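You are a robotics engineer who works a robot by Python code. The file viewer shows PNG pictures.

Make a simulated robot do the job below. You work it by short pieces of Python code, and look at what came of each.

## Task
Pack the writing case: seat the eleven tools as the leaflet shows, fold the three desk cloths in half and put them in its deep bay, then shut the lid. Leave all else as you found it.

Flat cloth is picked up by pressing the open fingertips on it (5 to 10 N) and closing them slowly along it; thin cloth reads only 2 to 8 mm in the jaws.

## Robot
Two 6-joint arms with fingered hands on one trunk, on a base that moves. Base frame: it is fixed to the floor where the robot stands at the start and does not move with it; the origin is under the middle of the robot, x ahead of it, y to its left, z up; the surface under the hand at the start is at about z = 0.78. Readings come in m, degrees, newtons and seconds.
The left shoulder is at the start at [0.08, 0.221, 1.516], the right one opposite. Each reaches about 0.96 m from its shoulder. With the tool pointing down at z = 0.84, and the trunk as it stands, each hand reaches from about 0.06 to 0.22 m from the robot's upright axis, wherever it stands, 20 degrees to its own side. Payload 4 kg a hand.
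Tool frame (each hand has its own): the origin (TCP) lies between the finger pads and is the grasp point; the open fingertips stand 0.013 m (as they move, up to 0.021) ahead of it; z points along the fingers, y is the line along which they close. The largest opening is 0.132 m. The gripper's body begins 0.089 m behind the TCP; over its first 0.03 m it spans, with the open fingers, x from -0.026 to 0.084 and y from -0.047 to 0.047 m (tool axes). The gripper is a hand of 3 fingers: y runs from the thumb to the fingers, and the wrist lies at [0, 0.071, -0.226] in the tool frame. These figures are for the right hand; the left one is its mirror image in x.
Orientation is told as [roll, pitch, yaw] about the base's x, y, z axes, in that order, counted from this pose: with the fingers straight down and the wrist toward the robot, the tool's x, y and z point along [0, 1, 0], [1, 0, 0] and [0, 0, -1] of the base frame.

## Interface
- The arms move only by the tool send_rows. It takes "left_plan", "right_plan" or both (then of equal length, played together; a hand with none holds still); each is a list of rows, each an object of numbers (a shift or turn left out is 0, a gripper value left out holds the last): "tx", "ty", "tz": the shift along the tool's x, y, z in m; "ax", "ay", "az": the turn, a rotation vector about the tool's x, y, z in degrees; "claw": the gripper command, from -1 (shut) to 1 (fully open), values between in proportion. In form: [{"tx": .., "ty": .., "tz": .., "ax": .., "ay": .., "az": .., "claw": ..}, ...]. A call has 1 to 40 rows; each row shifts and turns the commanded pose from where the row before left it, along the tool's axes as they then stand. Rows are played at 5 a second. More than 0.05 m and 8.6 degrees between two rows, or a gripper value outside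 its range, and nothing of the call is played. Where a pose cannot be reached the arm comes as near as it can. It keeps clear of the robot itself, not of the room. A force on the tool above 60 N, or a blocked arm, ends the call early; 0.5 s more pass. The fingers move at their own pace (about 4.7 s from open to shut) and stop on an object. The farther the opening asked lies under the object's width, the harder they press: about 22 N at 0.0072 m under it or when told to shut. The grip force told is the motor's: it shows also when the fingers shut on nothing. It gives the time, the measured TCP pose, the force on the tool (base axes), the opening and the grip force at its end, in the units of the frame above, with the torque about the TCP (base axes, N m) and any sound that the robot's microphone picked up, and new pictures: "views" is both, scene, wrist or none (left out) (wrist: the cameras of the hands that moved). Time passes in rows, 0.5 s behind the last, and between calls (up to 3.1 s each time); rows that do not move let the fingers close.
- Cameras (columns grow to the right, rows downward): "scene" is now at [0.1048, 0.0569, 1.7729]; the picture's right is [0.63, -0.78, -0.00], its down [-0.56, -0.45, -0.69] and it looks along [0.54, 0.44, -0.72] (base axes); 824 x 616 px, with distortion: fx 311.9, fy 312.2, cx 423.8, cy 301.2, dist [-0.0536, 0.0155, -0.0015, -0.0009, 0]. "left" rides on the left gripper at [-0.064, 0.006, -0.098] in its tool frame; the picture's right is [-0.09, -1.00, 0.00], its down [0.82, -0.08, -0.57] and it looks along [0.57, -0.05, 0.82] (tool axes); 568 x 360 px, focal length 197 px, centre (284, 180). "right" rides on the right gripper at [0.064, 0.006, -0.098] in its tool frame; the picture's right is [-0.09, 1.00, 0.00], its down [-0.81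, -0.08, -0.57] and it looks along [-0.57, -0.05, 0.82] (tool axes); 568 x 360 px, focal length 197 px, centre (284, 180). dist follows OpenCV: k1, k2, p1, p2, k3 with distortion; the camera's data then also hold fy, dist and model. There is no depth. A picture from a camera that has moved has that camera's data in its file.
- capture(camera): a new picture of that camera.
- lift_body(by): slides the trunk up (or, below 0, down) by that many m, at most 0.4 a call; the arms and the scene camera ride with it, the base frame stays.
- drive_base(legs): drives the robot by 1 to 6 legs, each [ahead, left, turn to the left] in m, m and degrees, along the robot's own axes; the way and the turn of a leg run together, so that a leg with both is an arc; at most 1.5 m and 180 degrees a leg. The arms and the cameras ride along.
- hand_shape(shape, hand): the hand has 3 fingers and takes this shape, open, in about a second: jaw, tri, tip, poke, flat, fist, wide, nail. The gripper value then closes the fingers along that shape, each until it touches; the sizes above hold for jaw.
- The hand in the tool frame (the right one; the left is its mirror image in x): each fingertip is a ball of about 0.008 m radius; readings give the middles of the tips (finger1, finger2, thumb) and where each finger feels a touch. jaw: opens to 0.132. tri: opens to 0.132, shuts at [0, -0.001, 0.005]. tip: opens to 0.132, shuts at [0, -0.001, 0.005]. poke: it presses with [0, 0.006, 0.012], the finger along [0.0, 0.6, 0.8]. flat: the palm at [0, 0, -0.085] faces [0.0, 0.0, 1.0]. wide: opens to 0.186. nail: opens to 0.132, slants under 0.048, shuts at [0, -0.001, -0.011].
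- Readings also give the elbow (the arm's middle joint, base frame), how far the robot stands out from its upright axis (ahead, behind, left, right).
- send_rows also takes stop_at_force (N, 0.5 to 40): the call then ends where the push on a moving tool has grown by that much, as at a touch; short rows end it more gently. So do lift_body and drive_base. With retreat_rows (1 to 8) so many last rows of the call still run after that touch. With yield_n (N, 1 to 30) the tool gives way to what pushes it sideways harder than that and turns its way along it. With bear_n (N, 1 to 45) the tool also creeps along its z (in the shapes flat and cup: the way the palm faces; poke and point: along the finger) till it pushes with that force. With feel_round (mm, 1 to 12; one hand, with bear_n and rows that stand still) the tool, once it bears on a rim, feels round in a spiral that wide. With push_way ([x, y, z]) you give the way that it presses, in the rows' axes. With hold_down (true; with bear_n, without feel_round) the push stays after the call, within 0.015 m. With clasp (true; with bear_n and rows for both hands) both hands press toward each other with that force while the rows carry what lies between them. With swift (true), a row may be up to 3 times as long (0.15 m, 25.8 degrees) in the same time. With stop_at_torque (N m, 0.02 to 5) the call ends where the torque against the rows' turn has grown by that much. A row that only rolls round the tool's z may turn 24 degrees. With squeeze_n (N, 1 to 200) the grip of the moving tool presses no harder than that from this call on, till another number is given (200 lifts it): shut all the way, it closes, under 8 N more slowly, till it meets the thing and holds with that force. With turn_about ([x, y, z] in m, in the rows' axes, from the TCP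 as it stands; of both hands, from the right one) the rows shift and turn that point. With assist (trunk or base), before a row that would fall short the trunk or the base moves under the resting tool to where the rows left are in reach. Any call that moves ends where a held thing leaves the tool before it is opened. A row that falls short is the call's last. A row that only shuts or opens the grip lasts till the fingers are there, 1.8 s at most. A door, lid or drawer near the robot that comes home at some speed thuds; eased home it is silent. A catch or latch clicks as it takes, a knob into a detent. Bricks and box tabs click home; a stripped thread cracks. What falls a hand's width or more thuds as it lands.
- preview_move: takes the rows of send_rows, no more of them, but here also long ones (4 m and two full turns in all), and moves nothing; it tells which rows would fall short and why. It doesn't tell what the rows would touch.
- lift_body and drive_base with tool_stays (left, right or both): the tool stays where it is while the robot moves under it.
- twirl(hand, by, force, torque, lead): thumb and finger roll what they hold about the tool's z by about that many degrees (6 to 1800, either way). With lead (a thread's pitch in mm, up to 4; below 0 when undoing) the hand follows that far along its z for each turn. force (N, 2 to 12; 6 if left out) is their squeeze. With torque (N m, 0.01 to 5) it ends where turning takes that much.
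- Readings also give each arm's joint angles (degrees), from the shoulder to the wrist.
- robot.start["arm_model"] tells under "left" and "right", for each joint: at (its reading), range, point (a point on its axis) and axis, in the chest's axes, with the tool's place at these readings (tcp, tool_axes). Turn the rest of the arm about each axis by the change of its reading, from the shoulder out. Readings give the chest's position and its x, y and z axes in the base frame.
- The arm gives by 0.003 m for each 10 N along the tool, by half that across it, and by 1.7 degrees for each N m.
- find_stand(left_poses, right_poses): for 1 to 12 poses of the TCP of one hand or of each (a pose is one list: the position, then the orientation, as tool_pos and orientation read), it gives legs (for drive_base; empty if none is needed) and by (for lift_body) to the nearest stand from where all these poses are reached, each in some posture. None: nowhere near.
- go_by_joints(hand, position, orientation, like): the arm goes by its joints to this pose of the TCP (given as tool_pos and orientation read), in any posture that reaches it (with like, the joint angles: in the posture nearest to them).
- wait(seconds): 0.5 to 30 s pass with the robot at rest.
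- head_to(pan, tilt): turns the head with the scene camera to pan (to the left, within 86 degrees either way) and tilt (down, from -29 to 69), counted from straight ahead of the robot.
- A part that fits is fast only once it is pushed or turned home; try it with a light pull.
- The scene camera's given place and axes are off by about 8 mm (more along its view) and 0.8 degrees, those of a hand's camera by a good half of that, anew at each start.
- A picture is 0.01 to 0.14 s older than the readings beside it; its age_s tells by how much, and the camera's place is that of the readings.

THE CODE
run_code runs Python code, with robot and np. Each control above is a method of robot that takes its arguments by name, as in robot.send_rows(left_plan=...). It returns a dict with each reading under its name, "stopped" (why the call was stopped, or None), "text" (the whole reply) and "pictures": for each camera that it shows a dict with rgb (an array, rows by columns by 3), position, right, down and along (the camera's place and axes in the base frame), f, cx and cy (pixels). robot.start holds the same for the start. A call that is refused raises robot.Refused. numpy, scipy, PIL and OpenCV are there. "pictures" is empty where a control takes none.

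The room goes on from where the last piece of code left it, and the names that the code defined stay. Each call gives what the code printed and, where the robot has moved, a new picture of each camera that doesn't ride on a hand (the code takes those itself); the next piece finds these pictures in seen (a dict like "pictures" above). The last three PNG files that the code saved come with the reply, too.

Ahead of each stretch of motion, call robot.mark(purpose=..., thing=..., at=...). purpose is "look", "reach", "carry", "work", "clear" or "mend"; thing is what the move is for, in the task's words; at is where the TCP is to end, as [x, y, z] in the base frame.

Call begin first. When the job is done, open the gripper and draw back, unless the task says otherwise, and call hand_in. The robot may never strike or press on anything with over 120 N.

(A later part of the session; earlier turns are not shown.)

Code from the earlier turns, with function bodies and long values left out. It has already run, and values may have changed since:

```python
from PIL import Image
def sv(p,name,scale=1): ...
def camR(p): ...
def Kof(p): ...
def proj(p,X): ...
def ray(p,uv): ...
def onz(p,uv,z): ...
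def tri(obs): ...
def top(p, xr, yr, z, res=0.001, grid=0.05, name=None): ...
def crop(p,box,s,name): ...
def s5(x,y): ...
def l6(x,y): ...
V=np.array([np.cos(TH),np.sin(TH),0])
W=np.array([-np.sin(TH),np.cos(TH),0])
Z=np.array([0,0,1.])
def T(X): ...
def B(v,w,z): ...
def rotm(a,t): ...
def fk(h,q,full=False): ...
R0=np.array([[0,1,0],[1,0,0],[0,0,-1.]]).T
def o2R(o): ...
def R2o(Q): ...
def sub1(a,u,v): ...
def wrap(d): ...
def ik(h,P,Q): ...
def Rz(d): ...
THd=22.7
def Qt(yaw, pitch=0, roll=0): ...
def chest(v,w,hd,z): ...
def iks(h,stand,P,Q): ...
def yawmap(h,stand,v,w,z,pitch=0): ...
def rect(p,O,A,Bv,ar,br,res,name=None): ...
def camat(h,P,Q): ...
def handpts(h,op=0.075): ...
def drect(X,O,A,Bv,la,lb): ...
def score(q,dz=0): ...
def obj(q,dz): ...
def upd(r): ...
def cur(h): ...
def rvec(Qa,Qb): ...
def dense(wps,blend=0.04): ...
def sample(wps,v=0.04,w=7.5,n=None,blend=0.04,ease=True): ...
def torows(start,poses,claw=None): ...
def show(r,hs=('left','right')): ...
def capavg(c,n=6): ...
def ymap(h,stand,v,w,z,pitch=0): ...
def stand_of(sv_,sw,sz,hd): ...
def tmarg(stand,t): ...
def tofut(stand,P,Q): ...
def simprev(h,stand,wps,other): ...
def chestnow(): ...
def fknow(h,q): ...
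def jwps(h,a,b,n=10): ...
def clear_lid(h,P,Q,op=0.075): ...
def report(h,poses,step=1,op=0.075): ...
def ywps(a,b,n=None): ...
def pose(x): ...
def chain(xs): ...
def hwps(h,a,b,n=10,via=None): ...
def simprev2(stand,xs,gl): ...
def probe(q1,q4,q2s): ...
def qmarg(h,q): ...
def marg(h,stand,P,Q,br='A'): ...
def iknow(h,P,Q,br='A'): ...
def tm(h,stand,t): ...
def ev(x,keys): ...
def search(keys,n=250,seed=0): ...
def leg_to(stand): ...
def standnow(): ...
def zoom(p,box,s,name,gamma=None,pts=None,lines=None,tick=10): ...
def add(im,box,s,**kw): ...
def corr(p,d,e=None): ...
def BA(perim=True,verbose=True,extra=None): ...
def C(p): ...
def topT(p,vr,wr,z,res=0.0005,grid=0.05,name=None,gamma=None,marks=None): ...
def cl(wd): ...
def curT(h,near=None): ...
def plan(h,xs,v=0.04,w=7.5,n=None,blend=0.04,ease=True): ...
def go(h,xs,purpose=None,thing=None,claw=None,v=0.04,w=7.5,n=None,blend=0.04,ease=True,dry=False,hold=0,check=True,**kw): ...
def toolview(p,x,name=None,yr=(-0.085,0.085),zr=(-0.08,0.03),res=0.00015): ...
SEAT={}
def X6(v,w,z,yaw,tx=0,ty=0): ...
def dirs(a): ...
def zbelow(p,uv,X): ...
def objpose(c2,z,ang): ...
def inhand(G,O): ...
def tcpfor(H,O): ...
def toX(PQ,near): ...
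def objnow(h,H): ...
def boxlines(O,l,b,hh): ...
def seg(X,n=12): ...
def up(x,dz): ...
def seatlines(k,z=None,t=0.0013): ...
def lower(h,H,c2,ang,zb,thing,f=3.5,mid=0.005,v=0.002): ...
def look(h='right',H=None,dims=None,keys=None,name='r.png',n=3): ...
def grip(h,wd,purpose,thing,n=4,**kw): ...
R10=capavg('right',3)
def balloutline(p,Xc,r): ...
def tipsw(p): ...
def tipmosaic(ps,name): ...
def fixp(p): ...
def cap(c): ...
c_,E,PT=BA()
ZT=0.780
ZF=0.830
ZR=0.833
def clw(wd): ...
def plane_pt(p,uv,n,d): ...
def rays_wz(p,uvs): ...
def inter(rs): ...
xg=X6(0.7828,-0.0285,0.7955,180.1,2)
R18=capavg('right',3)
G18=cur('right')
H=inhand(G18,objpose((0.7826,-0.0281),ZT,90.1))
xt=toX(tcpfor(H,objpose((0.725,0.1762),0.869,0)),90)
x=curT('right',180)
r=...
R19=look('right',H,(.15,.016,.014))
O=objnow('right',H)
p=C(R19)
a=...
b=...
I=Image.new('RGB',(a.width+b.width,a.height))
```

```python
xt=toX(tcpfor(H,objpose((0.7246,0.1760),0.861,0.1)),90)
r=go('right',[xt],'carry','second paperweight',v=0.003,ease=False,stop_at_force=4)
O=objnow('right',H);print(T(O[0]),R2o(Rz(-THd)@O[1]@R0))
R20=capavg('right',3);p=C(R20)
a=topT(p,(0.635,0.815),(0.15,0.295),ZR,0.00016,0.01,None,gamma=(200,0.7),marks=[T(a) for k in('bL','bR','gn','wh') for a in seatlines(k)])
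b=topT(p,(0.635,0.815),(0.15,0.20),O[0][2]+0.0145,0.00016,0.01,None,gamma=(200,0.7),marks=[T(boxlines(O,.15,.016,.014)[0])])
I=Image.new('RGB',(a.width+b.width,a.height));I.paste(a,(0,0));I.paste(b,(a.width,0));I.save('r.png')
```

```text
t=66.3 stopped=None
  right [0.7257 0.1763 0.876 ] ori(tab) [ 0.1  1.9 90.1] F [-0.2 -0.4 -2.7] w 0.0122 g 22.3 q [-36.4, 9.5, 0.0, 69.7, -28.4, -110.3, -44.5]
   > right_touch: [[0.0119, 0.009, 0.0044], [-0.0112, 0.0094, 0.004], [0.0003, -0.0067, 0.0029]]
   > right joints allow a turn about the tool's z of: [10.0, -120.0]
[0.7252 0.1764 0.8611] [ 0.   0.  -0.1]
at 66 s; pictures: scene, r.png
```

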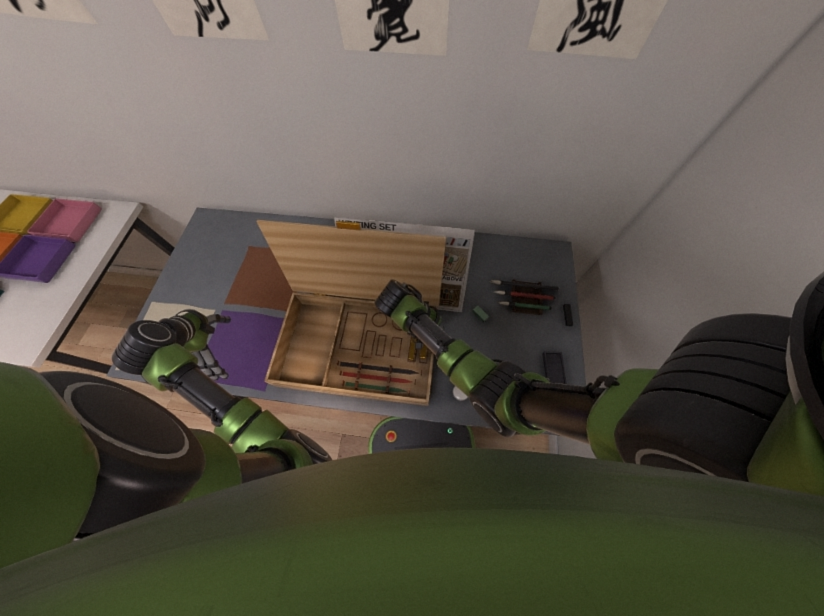

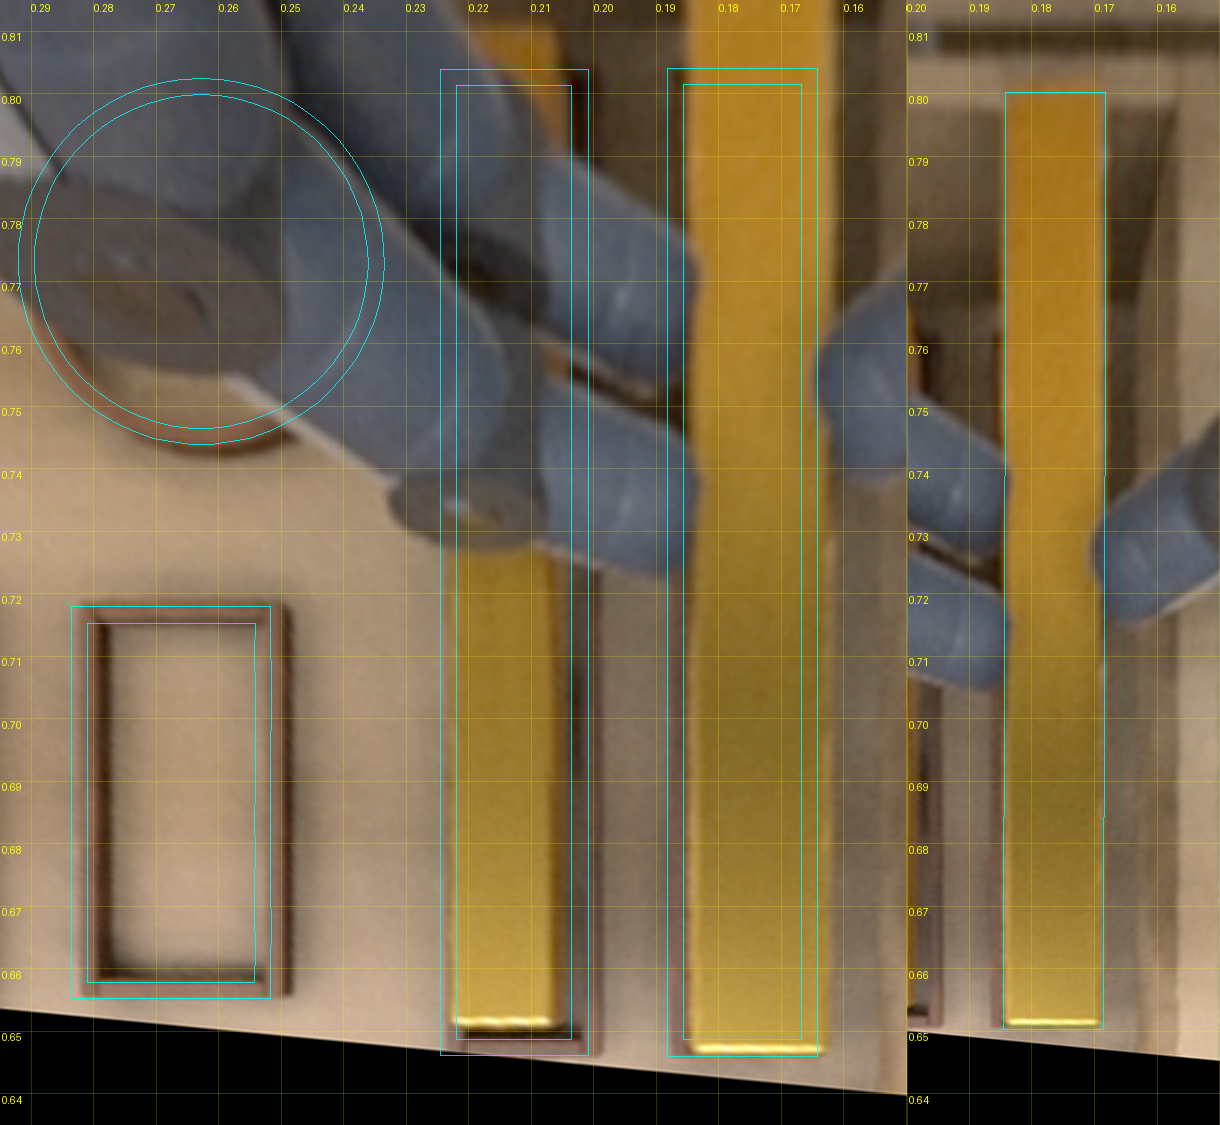

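```python
x=curT('right',90);x[0]-=0.0006;x[1]-=0.0003
ps=[pose(x)]*6
robot.mark(purpose='clear',thing='second paperweight',at=[float(u) for u in ps[-1][0]])
r=upd(robot.send_rows(right_plan=torows(cur('right'),ps,[None]*3+[cl(0.021)]*3)));show(r,('right',))
R21=capavg('right',3);p=C(R21)
a=topT(p,(0.635,0.815),(0.15,0.235),ZR-0.001,0.00016,0.01,None,gamma=(200,0.7),marks=[T(a) for k in('bL','bR') for a in seatlines(k)])
b=topT(p,(0.635,0.815),(0.15,0.235),ZF+0.014,0.00016,0.01,None,gamma=(200,0.7))
I=Image.new('RGB',(a.width+b.width,a.height));I.paste(a,(0,0));I.paste(b,(a.width,0));I.save('r.png')
L21=capavg('left',10);zoom(L21,(235,255,315,305),14,'l.png',gamma=(200,0.7))
```

```text
t=68.2 stopped=None
  right [0.7251 0.1759 0.8757] ori(tab) [ 0.   1.9 90.2] F [-0.3 -0.5  0.2] w 0.0215 g 0.0 q [-36.4, 9.4, 0.0, 69.8, -28.4, -110.2, -44.5]
   > left_mean force: [-0.35, 0.46, 0.72]
   > right_mean force: [-0.15, -0.51, -1.17]
   > right joints allow a turn about the tool's z of: [10.0, -120.0]
at 68 s; pictures: scene, r.png, l.png
```

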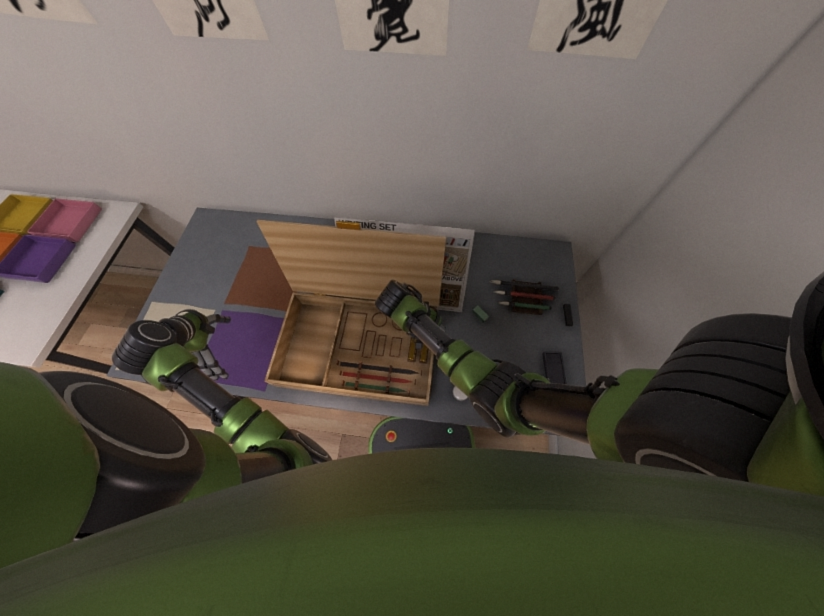

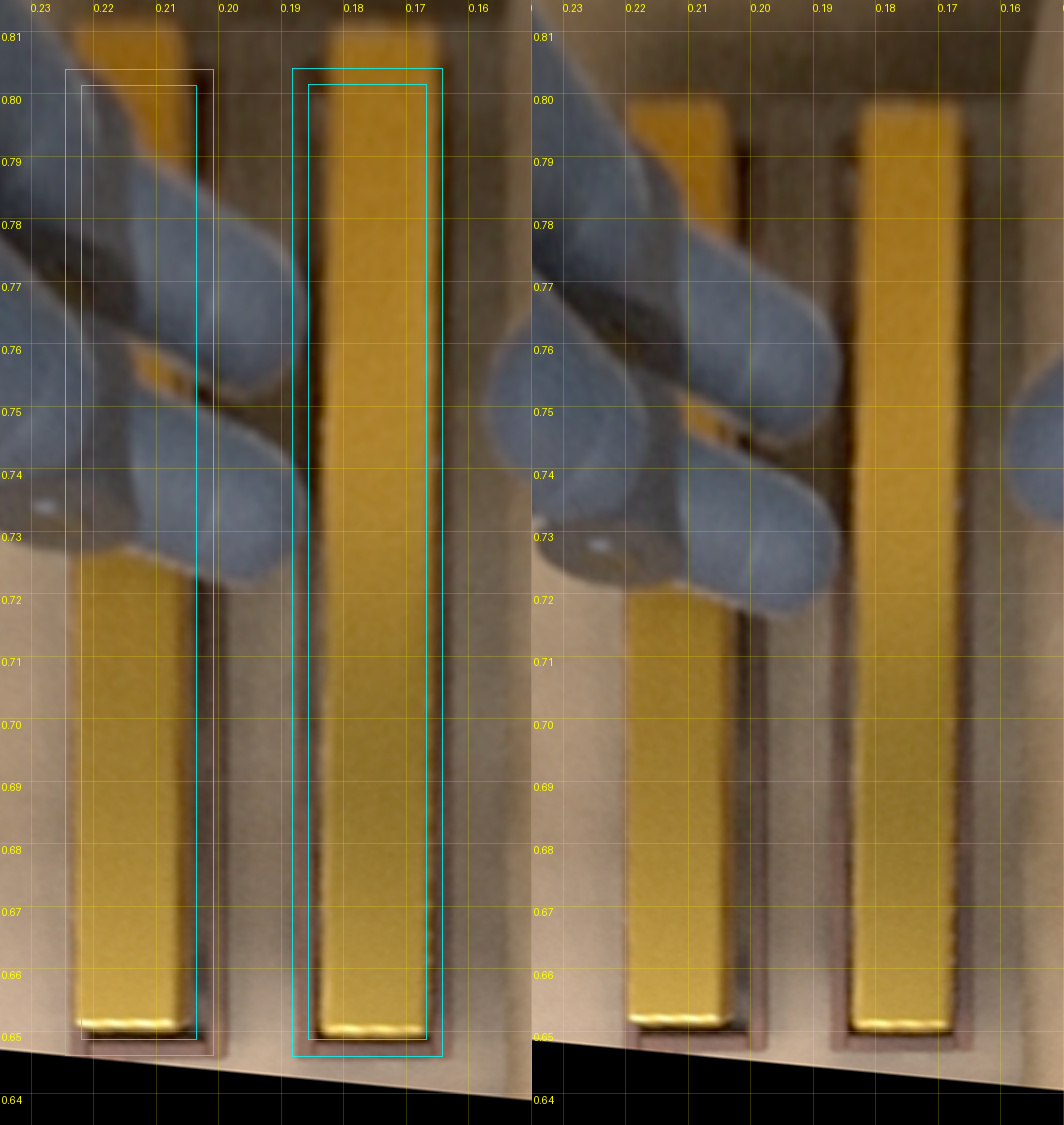

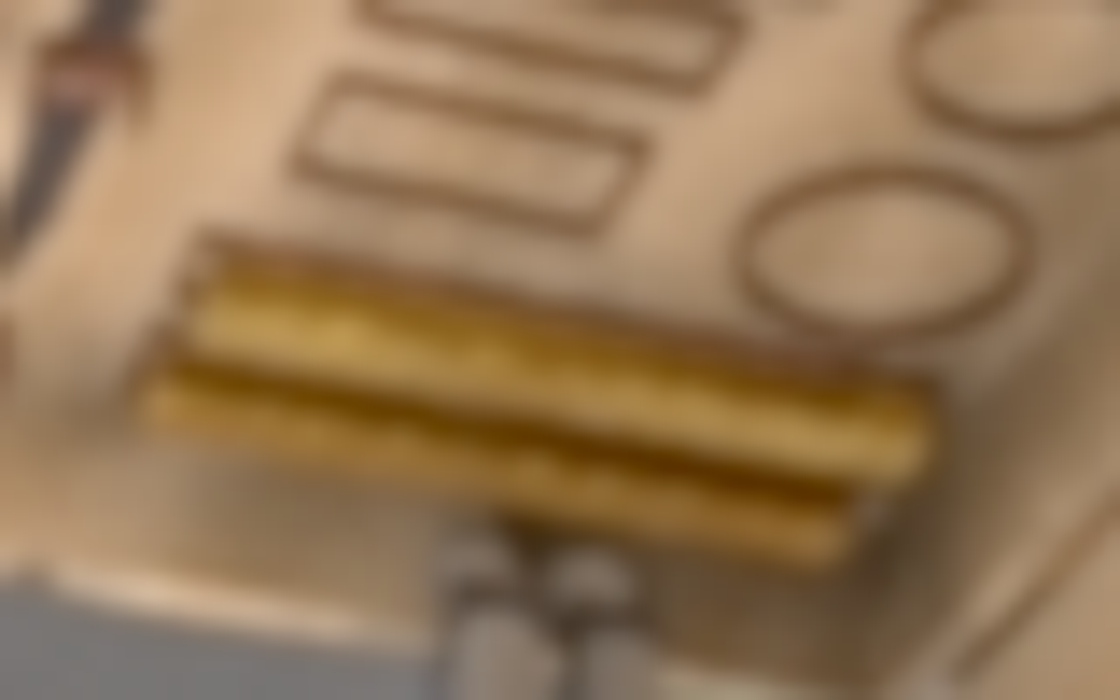

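```python
print('divider top mid',inter(rays_wz(C('L3'),[(170+300/4,60+598/4),(170+600/4,60+678/4)])+rays_wz(C('R3'),[(20/4,590/4),(380/4,897/4)])+rays_wz(C(R10),[(20/2.5,612/2.5),(200/2.5,742/2.5)])+rays_wz(C('S3'),[(250+540/6,280+215/6),(250+462/6,280+545/6)])))
topT(C(R10),(0.52,0.70),(0.36,0.50),0.853,0.0002,0.01,'r.png',gamma=(200,0.7))
s=standnow()
def mrow(nm,xs,zs=(1.565,1.54,1.52,1.50,1.48)):
    o=[]
    for z in zs:
        ms=[marg('right',(*s[:3],z),*pose(x)) for x in xs];o.append('/'.join('%d'%m for m,q in ms))
    print('%10s'%nm,*['%-22s'%a for a in o])
mrow('white',[(.5777,.0506,.797,124),(.7732,.2628,.847,124),(.7732,.2628,.88,124)])
for y in (20,40,60): mrow('blue%d'%y,[(.638,-.144,.795,y),(.638,-.144,.83,y),(.7732,.3341,.845,118),(.7732,.3341,.88,118)])
mrow('stone 94',[(.678,-.245,.795,94),(.725,.412,.845,90),(.725,.412,.88,90)])
mrow('stone -86',[(.678,-.245,.795,-86),(.725,.412,.845,-90),(.725,.412,.88,-90)])
mrow('stone 4',[(.678,-.245,.795,4),(.725,.412,.845,0),(.725,.412,.88,0)])
mrow('red -40',[(.553,-.258,.795,-40),(.686,.315,.845,-90)])
mrow('red -220',[(.553,-.258,.795,-220),(.686,.315,.845,-90)])
mrow('green -45',[(.846,0,.797,-43),(.686,.268,.847,-90)])
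mrow('black',[(.878,-.303,.795,-176),(.686,.354,.845,0),(.686,.354,.88,0)])
mrow('brush',[(.975,-.16,.805,-180),(.614,.32,.85,0),(.555,.32,.85,0),(.555,.32,.89,0)])
```

```text
divider top mid [0.4609 0.8492]
     white 28/19/23               25/25/19               22/21/16               20/18/13               17/15/11              
    blue20 10/7/-99/6             8/3/-2/15              6/0/11/16              2/-2/17/13             0/-5/15/9             
    blue40 8/6/-99/6              6/4/-2/15              5/3/11/16              4/3/17/13              3/2/15/9              
    blue60 5/3/-99/6              4/2/-2/15              2/1/11/16              1/0/17/13              0/0/15/9              
  stone 94 9/-99/-99              8/-99/-99              6/-99/-99              5/-99/-99              4/-99/3               
 stone -86 16/15/24               11/21/29               8/26/32                5/30/34                2/33/33               
   stone 4 14/-99/-99             9/-99/-99              6/-99/0                2/-99/10               0/3/11                
   red -40 8/36                   4/40                   1/40                   -2/38                  -5/36                 
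  red -220 27/36                  27/40                  27/40                  27/38                  27/36                 
 green -45 12/41                  18/45                  14/44                  10/42                  7/41                  
     black 15/4/17                22/15/12               27/15/9                31/11/6                33/8/3                
     brush 6/19/21/15             15/15/17/11            12/11/14/8             10/8/11/6              9/5/8/3
at 68 s; pictures: r.png
```

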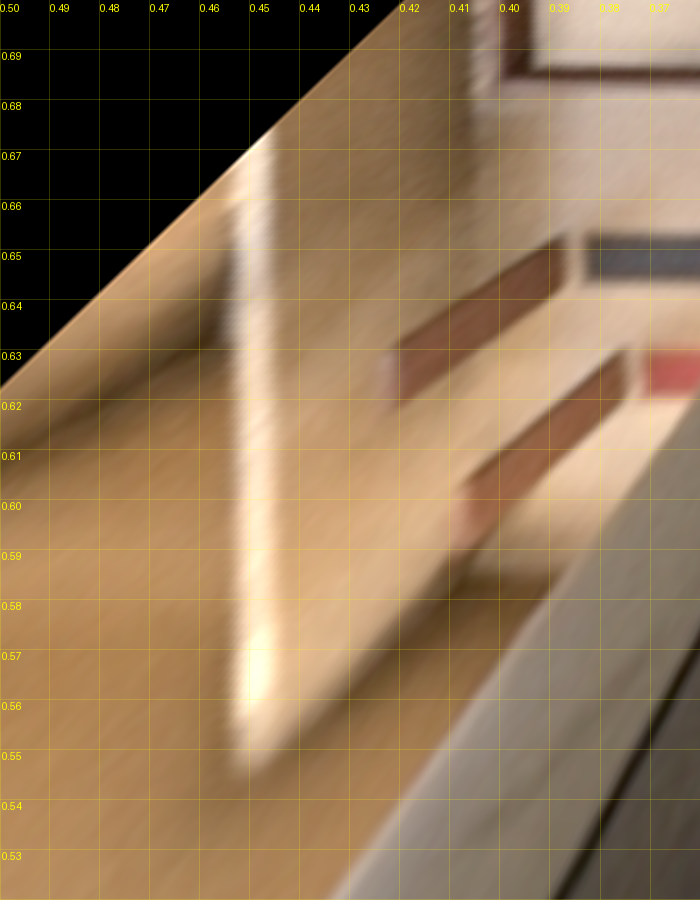

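```python
x=curT('right',90);ty_,tx_=dirs(124);wc=T(PT['white'])[:2]
r=go('right',[(x[0]-0.005,x[1]-0.005,0.90,96),(0.62,0.08,0.895,118),(*(wc-0.001*ty_),0.875,124)],'reach','white paste box',v=0.03,claw=lambda i,n: None if i<1 else cl(0.068))
r=upd(robot.lift_body(by=-0.04));show(r,('right',));print(standnow())
R22=capavg('right',3);p=C(R22)
topT(p,(0.52,0.64),(-0.01,0.11),0.801,0.00015,0.01,'r.png',gamma=(255,1));zoom(p,(0,0,568,360),2,'l.png')
```

```text
t=70.9 stopped=None
  right [0.578  0.049  0.8752] ori(tab) [ -0.2  -0.3 124.2] F [-0.3 -0.4  0.1] w 0.0676 g 0.1 q [-48.2, -25.7, 0.0, 103.5, -35.4, -96.0, -62.2]
   > right joints allow a turn about the tool's z of: [50.0, -80.0]
t=72.1 stopped=None
  right [0.5783 0.0495 0.8349] ori(tab) [ -0.2  -0.3 124.2] F [-0.2 -0.1 -0.1] w 0.0676 g 0.0 q [-48.2, -25.6, 0.0, 103.4, -35.4, -96.0, -62.2]
(np.float64(0.3172), np.float64(0.1345), 11.500000000000004, 1.5251)
at 72 s; pictures: scene, r.png, l.png
```

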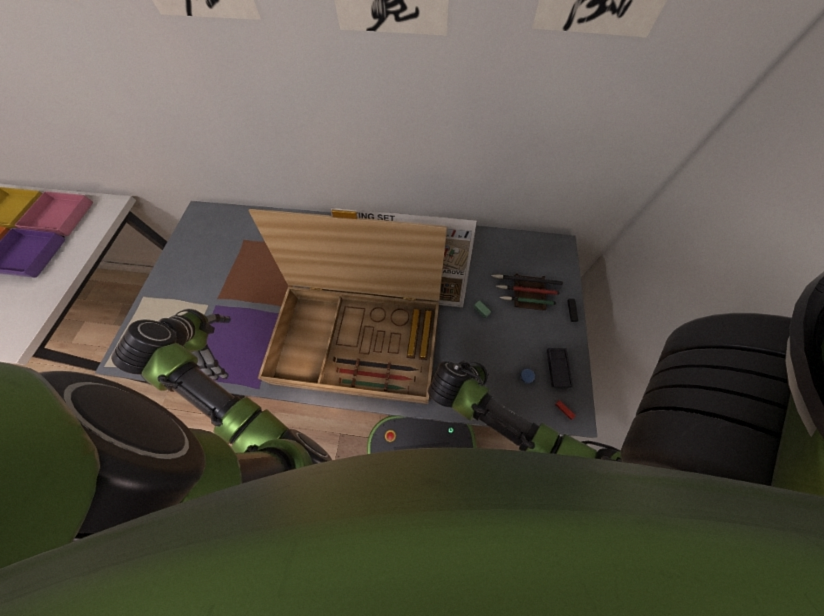

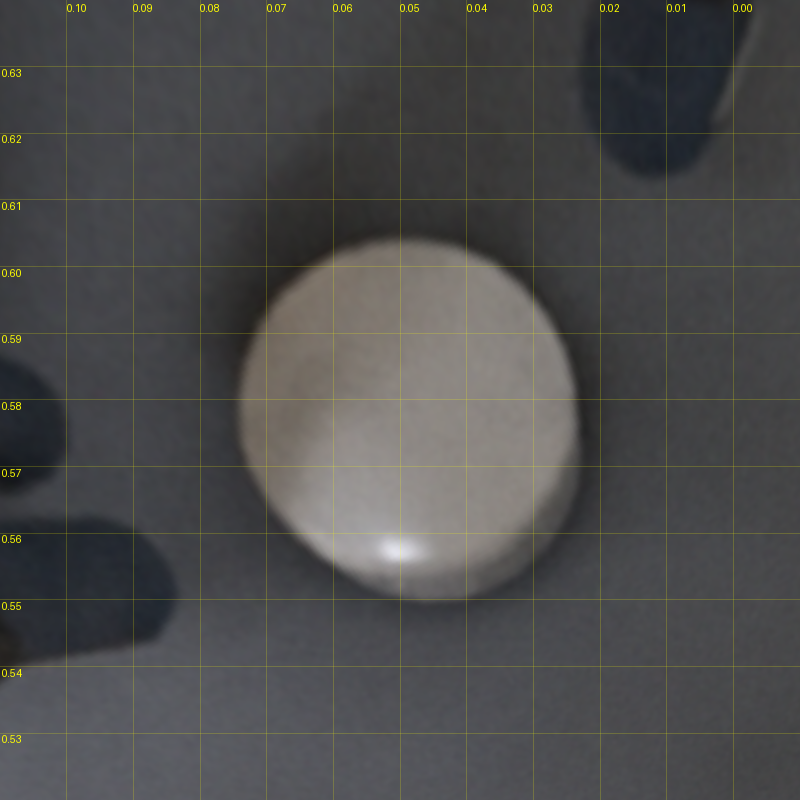

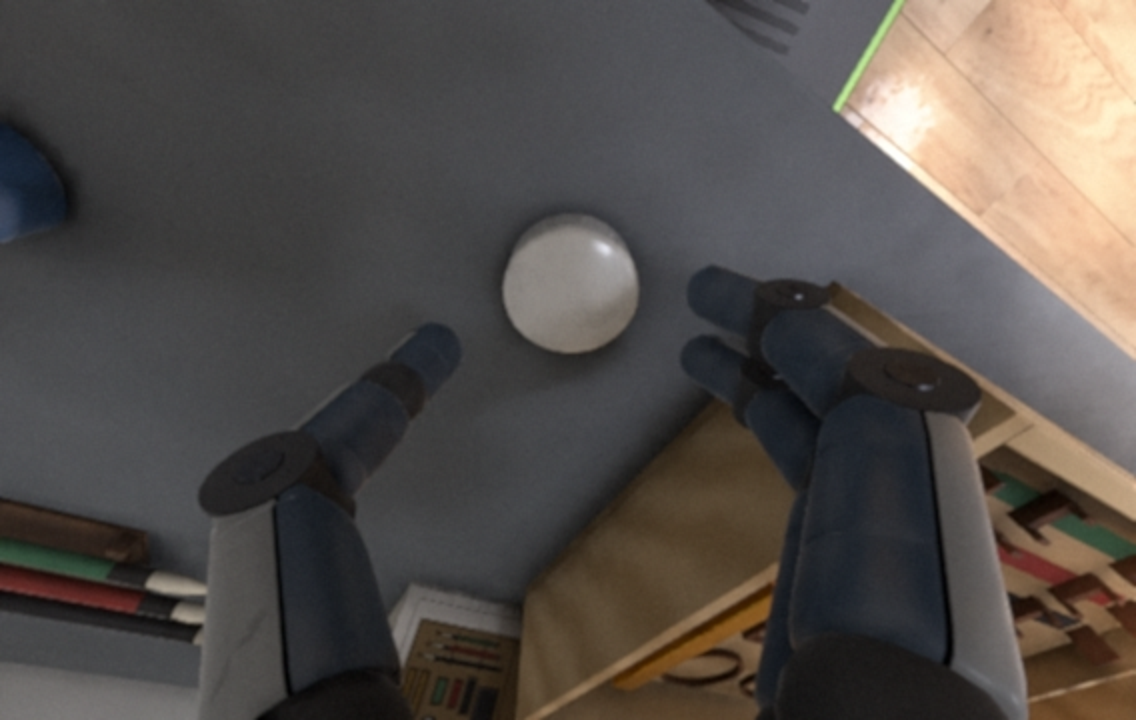

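```python
wc=np.array([0.5783,0.0489])
r=go('right',[(*(wc-0.001*ty_),0.798,124)],'reach','white paste box',v=0.012)
r=grip('right',0,'reach','white paste box',n=3,squeeze_n=12)
R23=capavg('right',3);G23=cur('right');p=C(R23)
def circ(c,d,z=0,n=60): a=np.linspace(0,2*np.pi,n);return np.c_[c[0]+d/2*np.cos(a),c[1]+d/2*np.sin(a),np.full(n,z)]
def Bs(X): X=np.array(X);return X[:,:1]*V+X[:,1:2]*W+X[:,2:3]*Z
zoom(p,(200,90,380,250),7,'r.png',gamma=(200,0.8),lines=[Bs(circ(wc,0.050,0.801)),Bs(circ(wc,0.050,0.780))])
```

```text
t=73.4 stopped=None
  right [0.5791 0.048  0.798 ] ori(tab) [  0.1   0.1 123.8] F [-0.3 -0.4 -0.3] w 0.0676 g 0.0 q [-48.0, -23.4, 0.0, 95.3, -35.4, -91.8, -58.8]
   > right joints allow a turn about the tool's z of: [250.0, -80.0]
t=75.4 stopped=None
  right [0.5792 0.0479 0.7978] ori(tab) [  0.1   0.1 123.8] F [ 0.2 -0.8  0.1] w 0.0423 g 12.1 q [-48.0, -23.4, 0.0, 95.2, -35.4, -91.7, -58.8]
   > left_mean force: [-0.22, 0.27, 1.5]
   > right_mean force: [0.02, -0.42, -0.03]
   > right_touch: [[0.0105, 0.0239, 0.0056], [-0.0105, 0.0249, 0.0063], [0.0003, -0.0237, 0.0047]]
   > right joints allow a turn about the tool's z of: [250.0, -80.0]
[[0.0118, 0.0289, 0.0048], [-0.0117, 0.0289, 0.0057], [0.0, -0.0288, 0.0044]]
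at 75 s; pictures: scene, r.png
```

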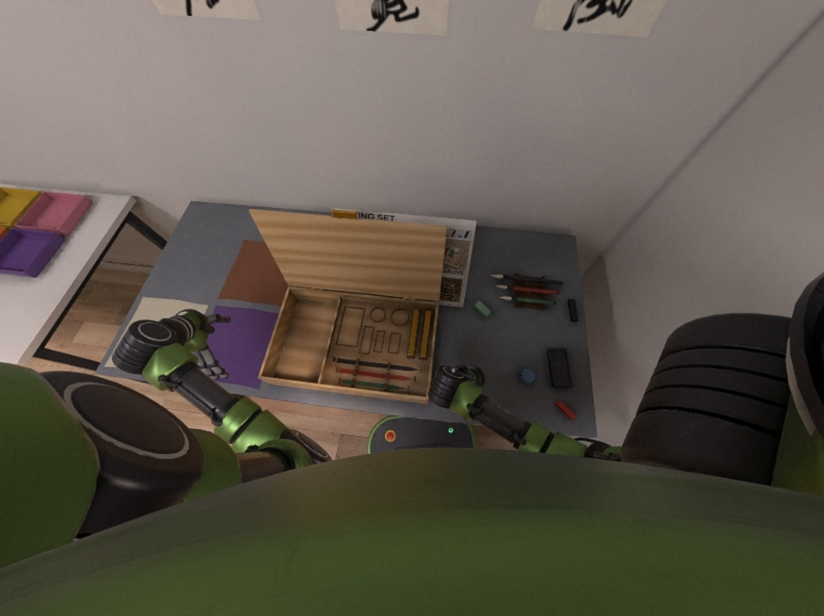

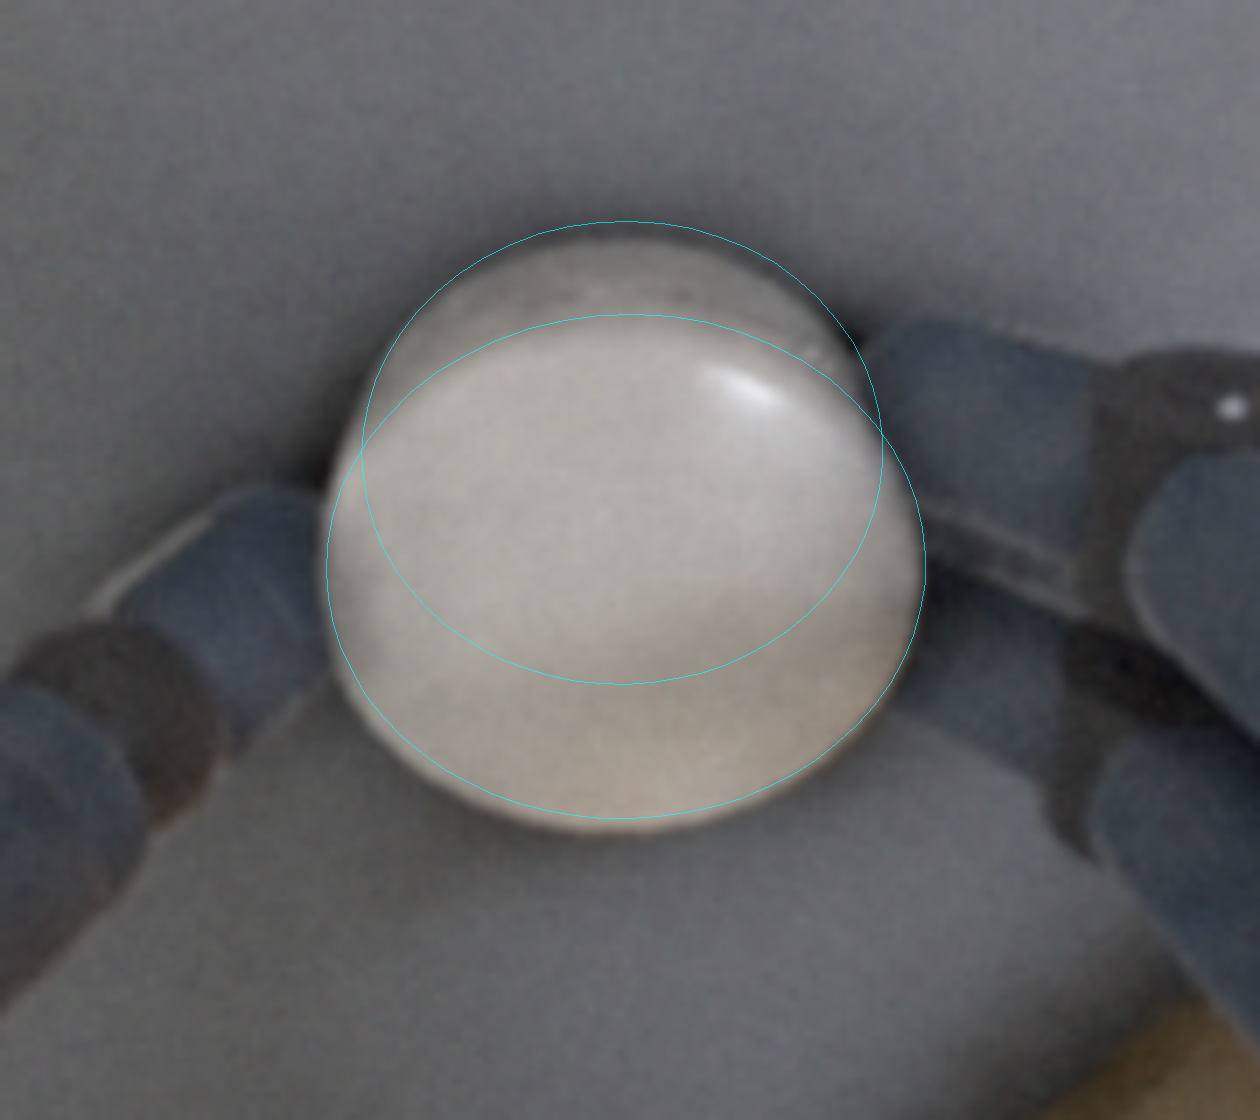

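```python
H=(np.array([0,0.001,G23[0][2]-ZT]),G23[1].T@Rz(THd))
ZF=0.829;ZR=0.832
x=curT('right',124);xt=toX(tcpfor(H,objpose((SEAT['wh']['v'],SEAT['wh']['w']),ZF+0.011,0)),124);print(xt)
a=x.copy();a[2]=0.897;b=xt.copy();b[2]=0.892;b[0]-=0.004
r=go('right',[a,(0.66,0.17,0.897,124),b,xt],'carry','white paste box',v=0.028,blend=0.04)
R24=capavg('right',3);p=C(R24);O=objnow('right',H);print(T(O[0]))
zoom(p,(0,0,568,360),2.5,'r.png',gamma=(200,0.75),lines=sum([seatlines(k) for k in SEAT],[])+[Bs(circ(T(O[0]),0.050,O[0][2]+0.023))])
```

```text
[  0.77376483   0.26201212   0.85780169 123.79987948   0.02746904  -0.13872795]
t=79.2 stopped=None
  right [0.7735 0.2625 0.8579] ori(tab) [  0.2   0.1 123.7] F [-0.5 -0.6 -0.7] w 0.042 g 11.7 q [-41.0, 18.6, 0.0, 61.2, -37.6, -94.1, -69.0]
   > right_touch: [[0.0096, 0.0244, 0.0055], [-0.0097, 0.0244, 0.0061], [0.0006, -0.0233, 0.0038]]
   > right joints allow a turn about the tool's z of: [250.0, -90.0]
[0.7729 0.2633 0.8401]
at 79 s; pictures: scene, r.png
```

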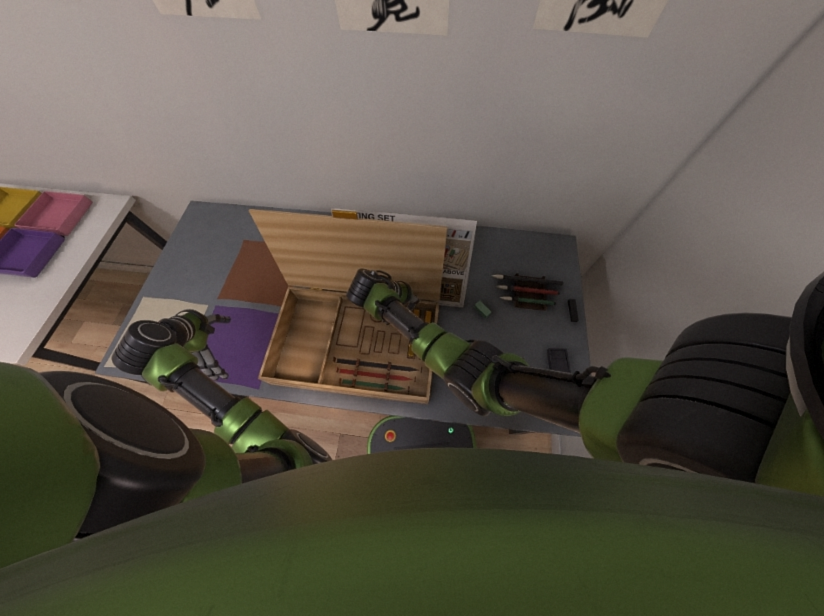

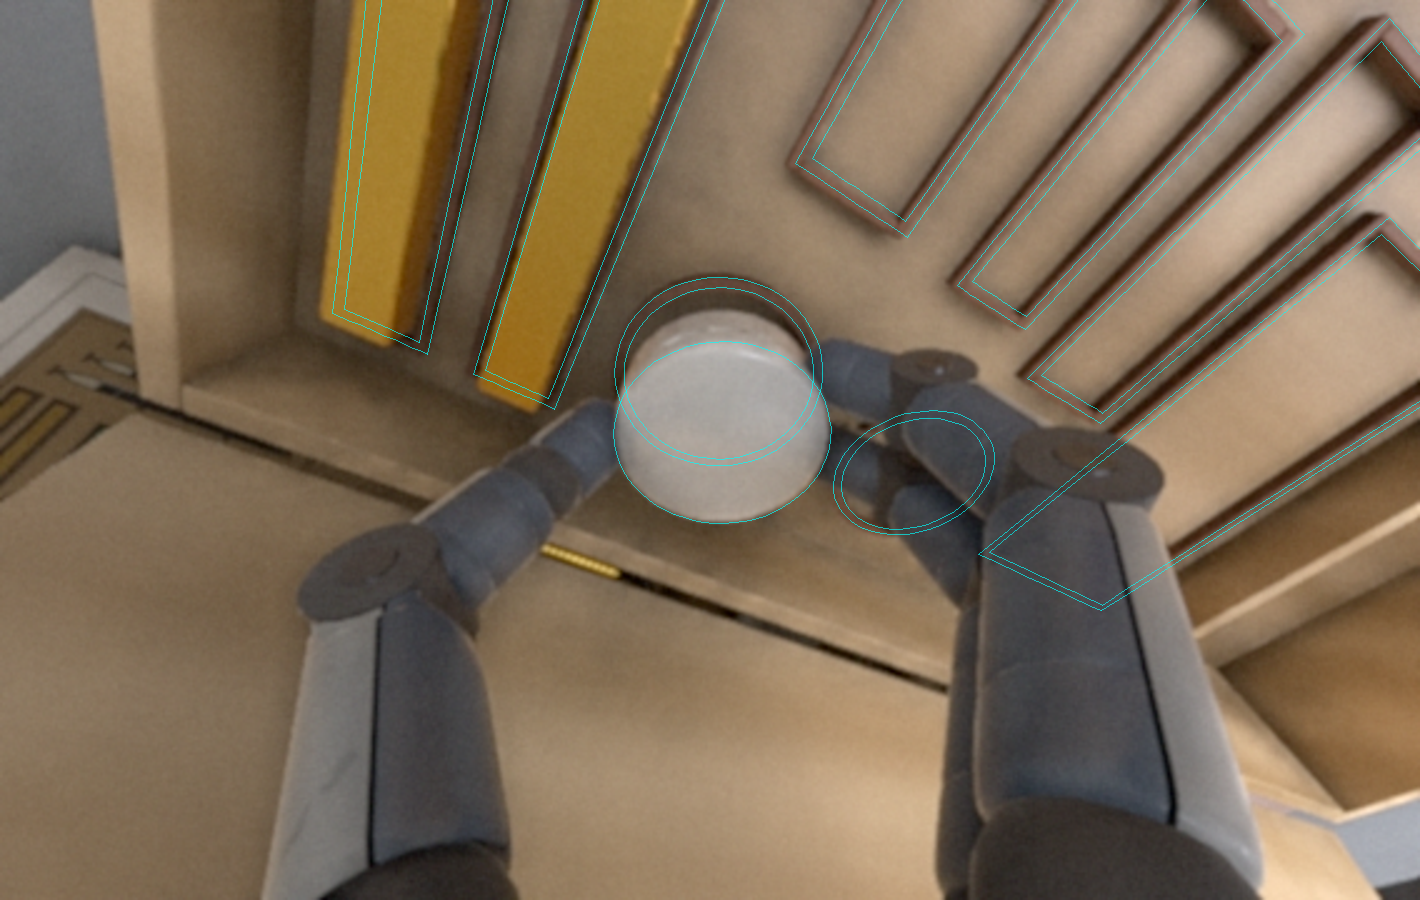

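```python
r=lower('right',H,(0.7732,0.2623),0,ZF,'white paste box')
O=objnow('right',H)
if O[0][2]<0.8318:
    r=grip('right',0.053,'clear','white paste box',n=2)
R25=capavg('right',3);p=C(R25)
zoom(p,(200,90,380,250),7,'r.png',gamma=(200,0.8),lines=seatlines('wh')[1:]+[Bs(circ((0.7732,0.2623),0.050,ZF+0.023))])
```

```text
t=81.3 stopped=stopped in row 6 (right hand): the force on the tool changed by as much as was asked; the commanded pose now lies on the row's line, as far along as the tool got
  right [0.7737 0.2618 0.8467] ori(tab) [  0.1   0.1 123.8] F [ 0.1 -0.  -0.4] w 0.042 g 12.2 q [-40.9, 19.1, 0.0, 58.5, -37.6, -92.3, -67.7]
   > right_touch: [[0.0103, 0.024, 0.0044], [-0.0095, 0.0248, 0.0061], [0.0004, -0.0226, 0.0039]]
   > right joints allow a turn about the tool's z of: [250.0, -90.0]
   > stopped in row 6 (right hand): the force on the tool changed by as much as was asked; the commanded pose now lies on the row's line, as far along as the tool got
6 rows; object [0.7731 0.2626 0.8289] [0. 0. 0.]
t=82.8 stopped=None
  right [0.7736 0.2619 0.8468] ori(tab) [  0.1   0.1 123.8] F [-0.1 -0.1 -0.1] w 0.0525 g 0.1 q [-40.9, 19.2, 0.0, 58.5, -37.6, -92.3, -67.7]
   > left_mean force: [-0.31, 0.15, 1.26]
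   > right_mean force: [0.15, -0.05, -0.24]
   > right joints allow a turn about the tool's z of: [250.0, -90.0]
[[0.012, 0.0337, 0.0045], [-0.0118, 0.0339, 0.0051], [0.0004, -0.0356, 0.0042]]
at 83 s; pictures: scene, r.png
```

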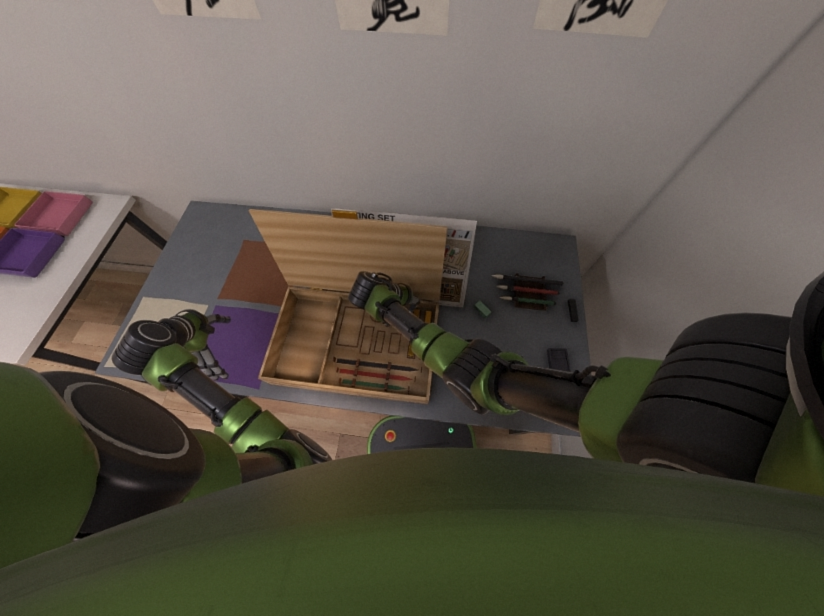

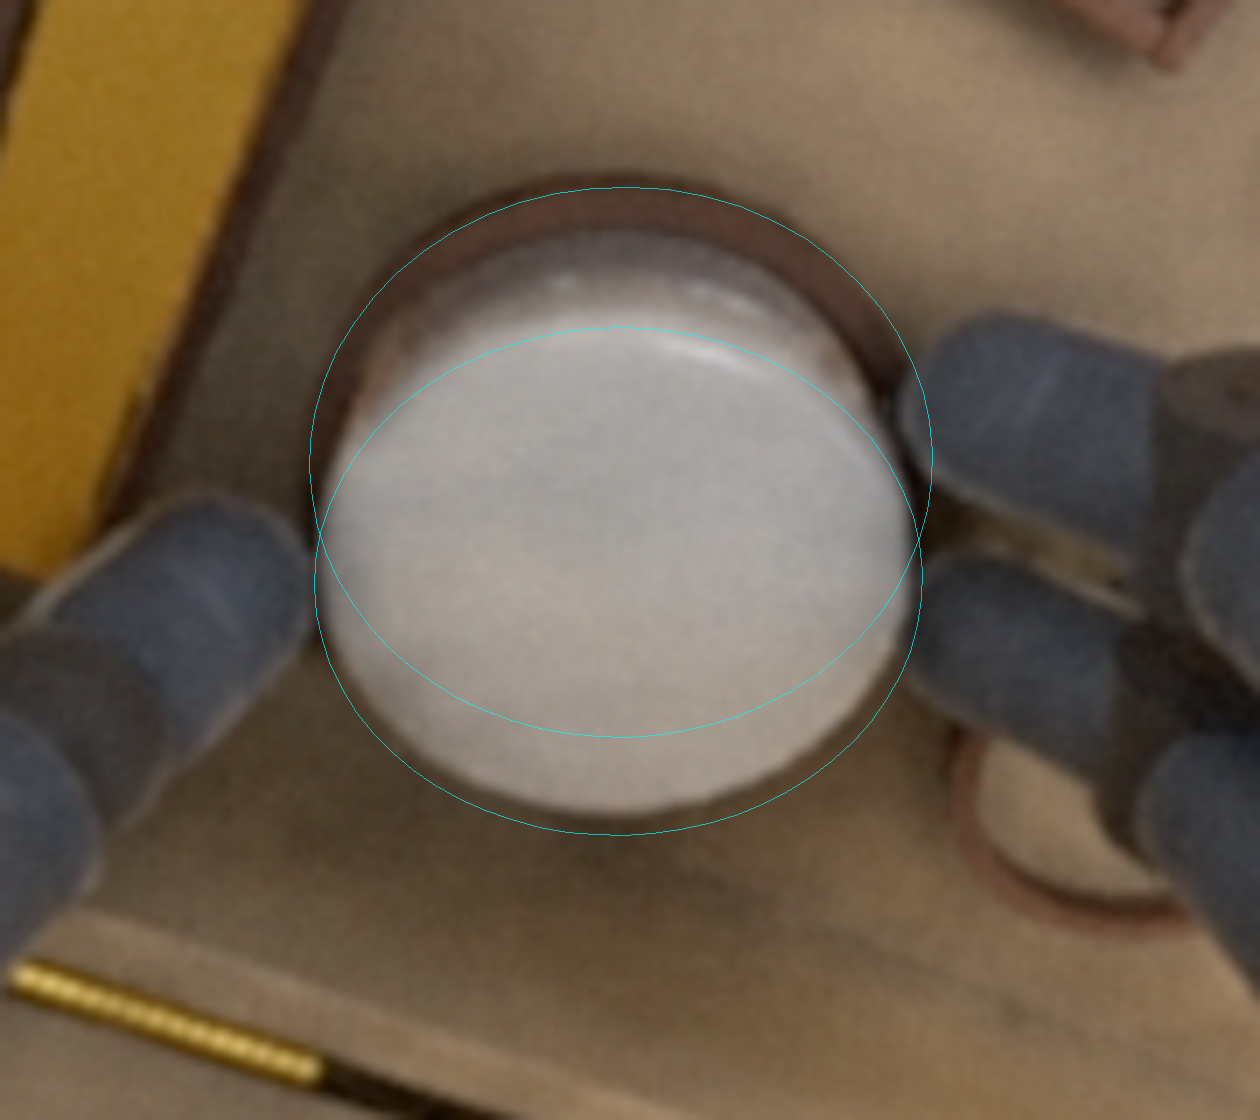

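```python
x=curT('right',124);a=x.copy();a[2]=0.893;a[0]-=0.003
for yb in (30,45,-60):
    xs=[a,(0.72,0.12,0.893,100,-4),(0.67,-0.04,0.87,65,-4),(0.638,-0.144,0.828,yb)]
    if yb>0: go('right',xs,dry=True,v=0.035)
```

```text
0 [0.773 0.262 0.862] [  0.   0. 124.] m21 [-40.  19.  62. -38. -94. -70.] [0.032 0.848 0.208]
1 [0.769 0.257 0.888] [ -0.   0. 123.] m16 [-40.  17.  69. -38. -99. -73.] [0.039 0.873 0.203]
2 [0.758 0.227 0.893] [ -1.   0. 118.] m12 [ -39.   12.   77.  -38. -103.  -71.] [0.053 0.879 0.174]
3 [0.747 0.195 0.893] [ -2.   1. 113.] m9 [ -37.    7.   83.  -38. -106.  -68.] [0.067 0.878 0.141]
4 [0.736 0.163 0.893] [ -3.   1. 107.] m7 [ -36.    3.   88.  -37. -108.  -65.] [0.083 0.878 0.109]
5 [0.724 0.132 0.893] [ -4.   1. 102.] m5 [ -33.   -2.   93.  -37. -110.  -63.] [0.098 0.878 0.077]
6 [0.714 0.1   0.89 ] [-4.  0. 96.] m4 [ -30.   -5.   96.  -36. -111.  -59.] [0.105 0.875 0.045]
7 [0.704 0.068 0.886] [-4. -0. 89.] m3 [ -26.   -9.   99.  -34. -112.  -56.] [0.119 0.871 0.013]
8 [0.694 0.036 0.881] [-4. -1. 82.] m3 [ -22.  -12.  101.  -33. -112.  -53.] [ 0.14   0.866 -0.019]
9 [0.684 0.004 0.876] [-4. -1. 75.] m3 [ -16.  -14.  103.  -32. -112.  -51.] [ 0.15   0.862 -0.05 ]
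10 [ 0.674 -0.028  0.872] [-4. -2. 68.] m4 [ -10.  -17.  104.  -31. -111.  -50.] [ 0.166  0.857 -0.081]
11 [ 0.666 -0.053  0.865] [-3. -2. 61.] m4 [  -4.  -18.  104.  -30. -111.  -48.] [ 0.179  0.85  -0.106]
12 [ 0.659 -0.075  0.856] [-2. -2. 53.] m4 [   2.  -18.  102.  -28. -111.  -47.] [ 0.191  0.841 -0.126]
13 [ 0.653 -0.096  0.847] [-1. -1. 46.] m4 [   8.  -18.  101.  -27. -110.  -45.] [ 0.206  0.833 -0.145]
14 [ 0.646 -0.117  0.839] [-1. -1. 39.] m5 [  14.  -17.   99.  -27. -110.  -44.] [ 0.224  0.824 -0.165]
15 [ 0.641 -0.134  0.832] [-0. -0. 33.] m5 [  19.  -16.   97.  -26. -110.  -43.] [ 0.241  0.818 -0.18 ]
16 [ 0.638 -0.144  0.828] [ 0.  0. 30.] m5 [  22.  -16.   95.  -26. -110.  -42.] [ 0.251  0.814 -0.189]
17 every row is in reach
right fingertips at the last pose, as now bent (base frame): [[0.657, 0.147, 0.822], [0.676, 0.133, 0.822], [0.625, 0.085, 0.823]]
0 [0.773 0.262 0.862] [  0.   0. 124.] m21 [-40.  19.  62. -38. -94. -70.] [0.032 0.847 0.208]
1 [0.77  0.258 0.887] [ -0.   0. 123.] m16 [-40.  17.  69. -38. -99. -73.] [0.038 0.873 0.204]
2 [0.759 0.229 0.893] [ -1.   0. 118.] m12 [ -39.   12.   76.  -38. -103.  -71.] [0.052 0.879 0.176]
3 [0.748 0.198 0.893] [ -2.   1. 113.] m10 [ -38.    8.   82.  -38. -105.  -68.] [0.066 0.878 0.144]
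4 [0.737 0.167 0.893] [ -3.   1. 108.] m7 [ -36.    3.   88.  -37. -108.  -66.] [0.081 0.878 0.113]
5 [0.726 0.136 0.893] [ -3.   1. 103.] m6 [ -34.   -1.   92.  -37. -109.  -63.] [0.097 0.878 0.082]
6 [0.715 0.105 0.891] [-4.  0. 97.] m4 [ -31.   -5.   96.  -36. -111.  -60.] [0.103 0.876 0.05 ]
7 [0.706 0.074 0.886] [-4.  0. 90.] m3 [ -27.   -8.   98.  -35. -112.  -57.] [0.115 0.872 0.019]
8 [0.696 0.043 0.882] [-4. -0. 83.] m3 [ -23.  -11.  101.  -33. -112.  -54.] [ 0.134  0.867 -0.011]
9 [0.686 0.012 0.878] [-4. -1. 76.] m3 [ -18.  -14.  102.  -32. -112.  -51.] [ 0.147  0.863 -0.042]
10 [ 0.677 -0.018  0.873] [-4. -1. 70.] m4 [ -12.  -16.  104.  -31. -111.  -50.] [ 0.161  0.858 -0.072]
11 [ 0.667 -0.049  0.866] [-3. -2. 63.] m5 [  -5.  -18.  104.  -30. -110.  -50.] [ 0.178  0.851 -0.102]
12 [ 0.658 -0.078  0.854] [-2. -1. 58.] m3 [   2.  -19.  102.  -30. -108.  -50.] [ 0.195  0.84  -0.13 ]
13 [ 0.649 -0.108  0.843] [-1. -1. 52.] m3 [   9.  -19.  100.  -31. -106.  -51.] [ 0.215  0.828 -0.158]
14 [ 0.642 -0.131  0.833] [-0. -0. 48.] m4 [  16.  -18.   98.  -31. -105.  -53.] [ 0.234  0.819 -0.18 ]
15 [ 0.638 -0.144  0.828] [ 0.  0. 45.] m4 [  19.  -18.   97.  -31. -104.  -53.] [ 0.245  0.814 -0.193]
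16 every row is in reach
right fingertips at the last pose, as now bent (base frame): [[0.648, 0.149, 0.822], [0.67, 0.14, 0.822], [0.633, 0.08, 0.823]]
at 83 s; pictures: scene
```

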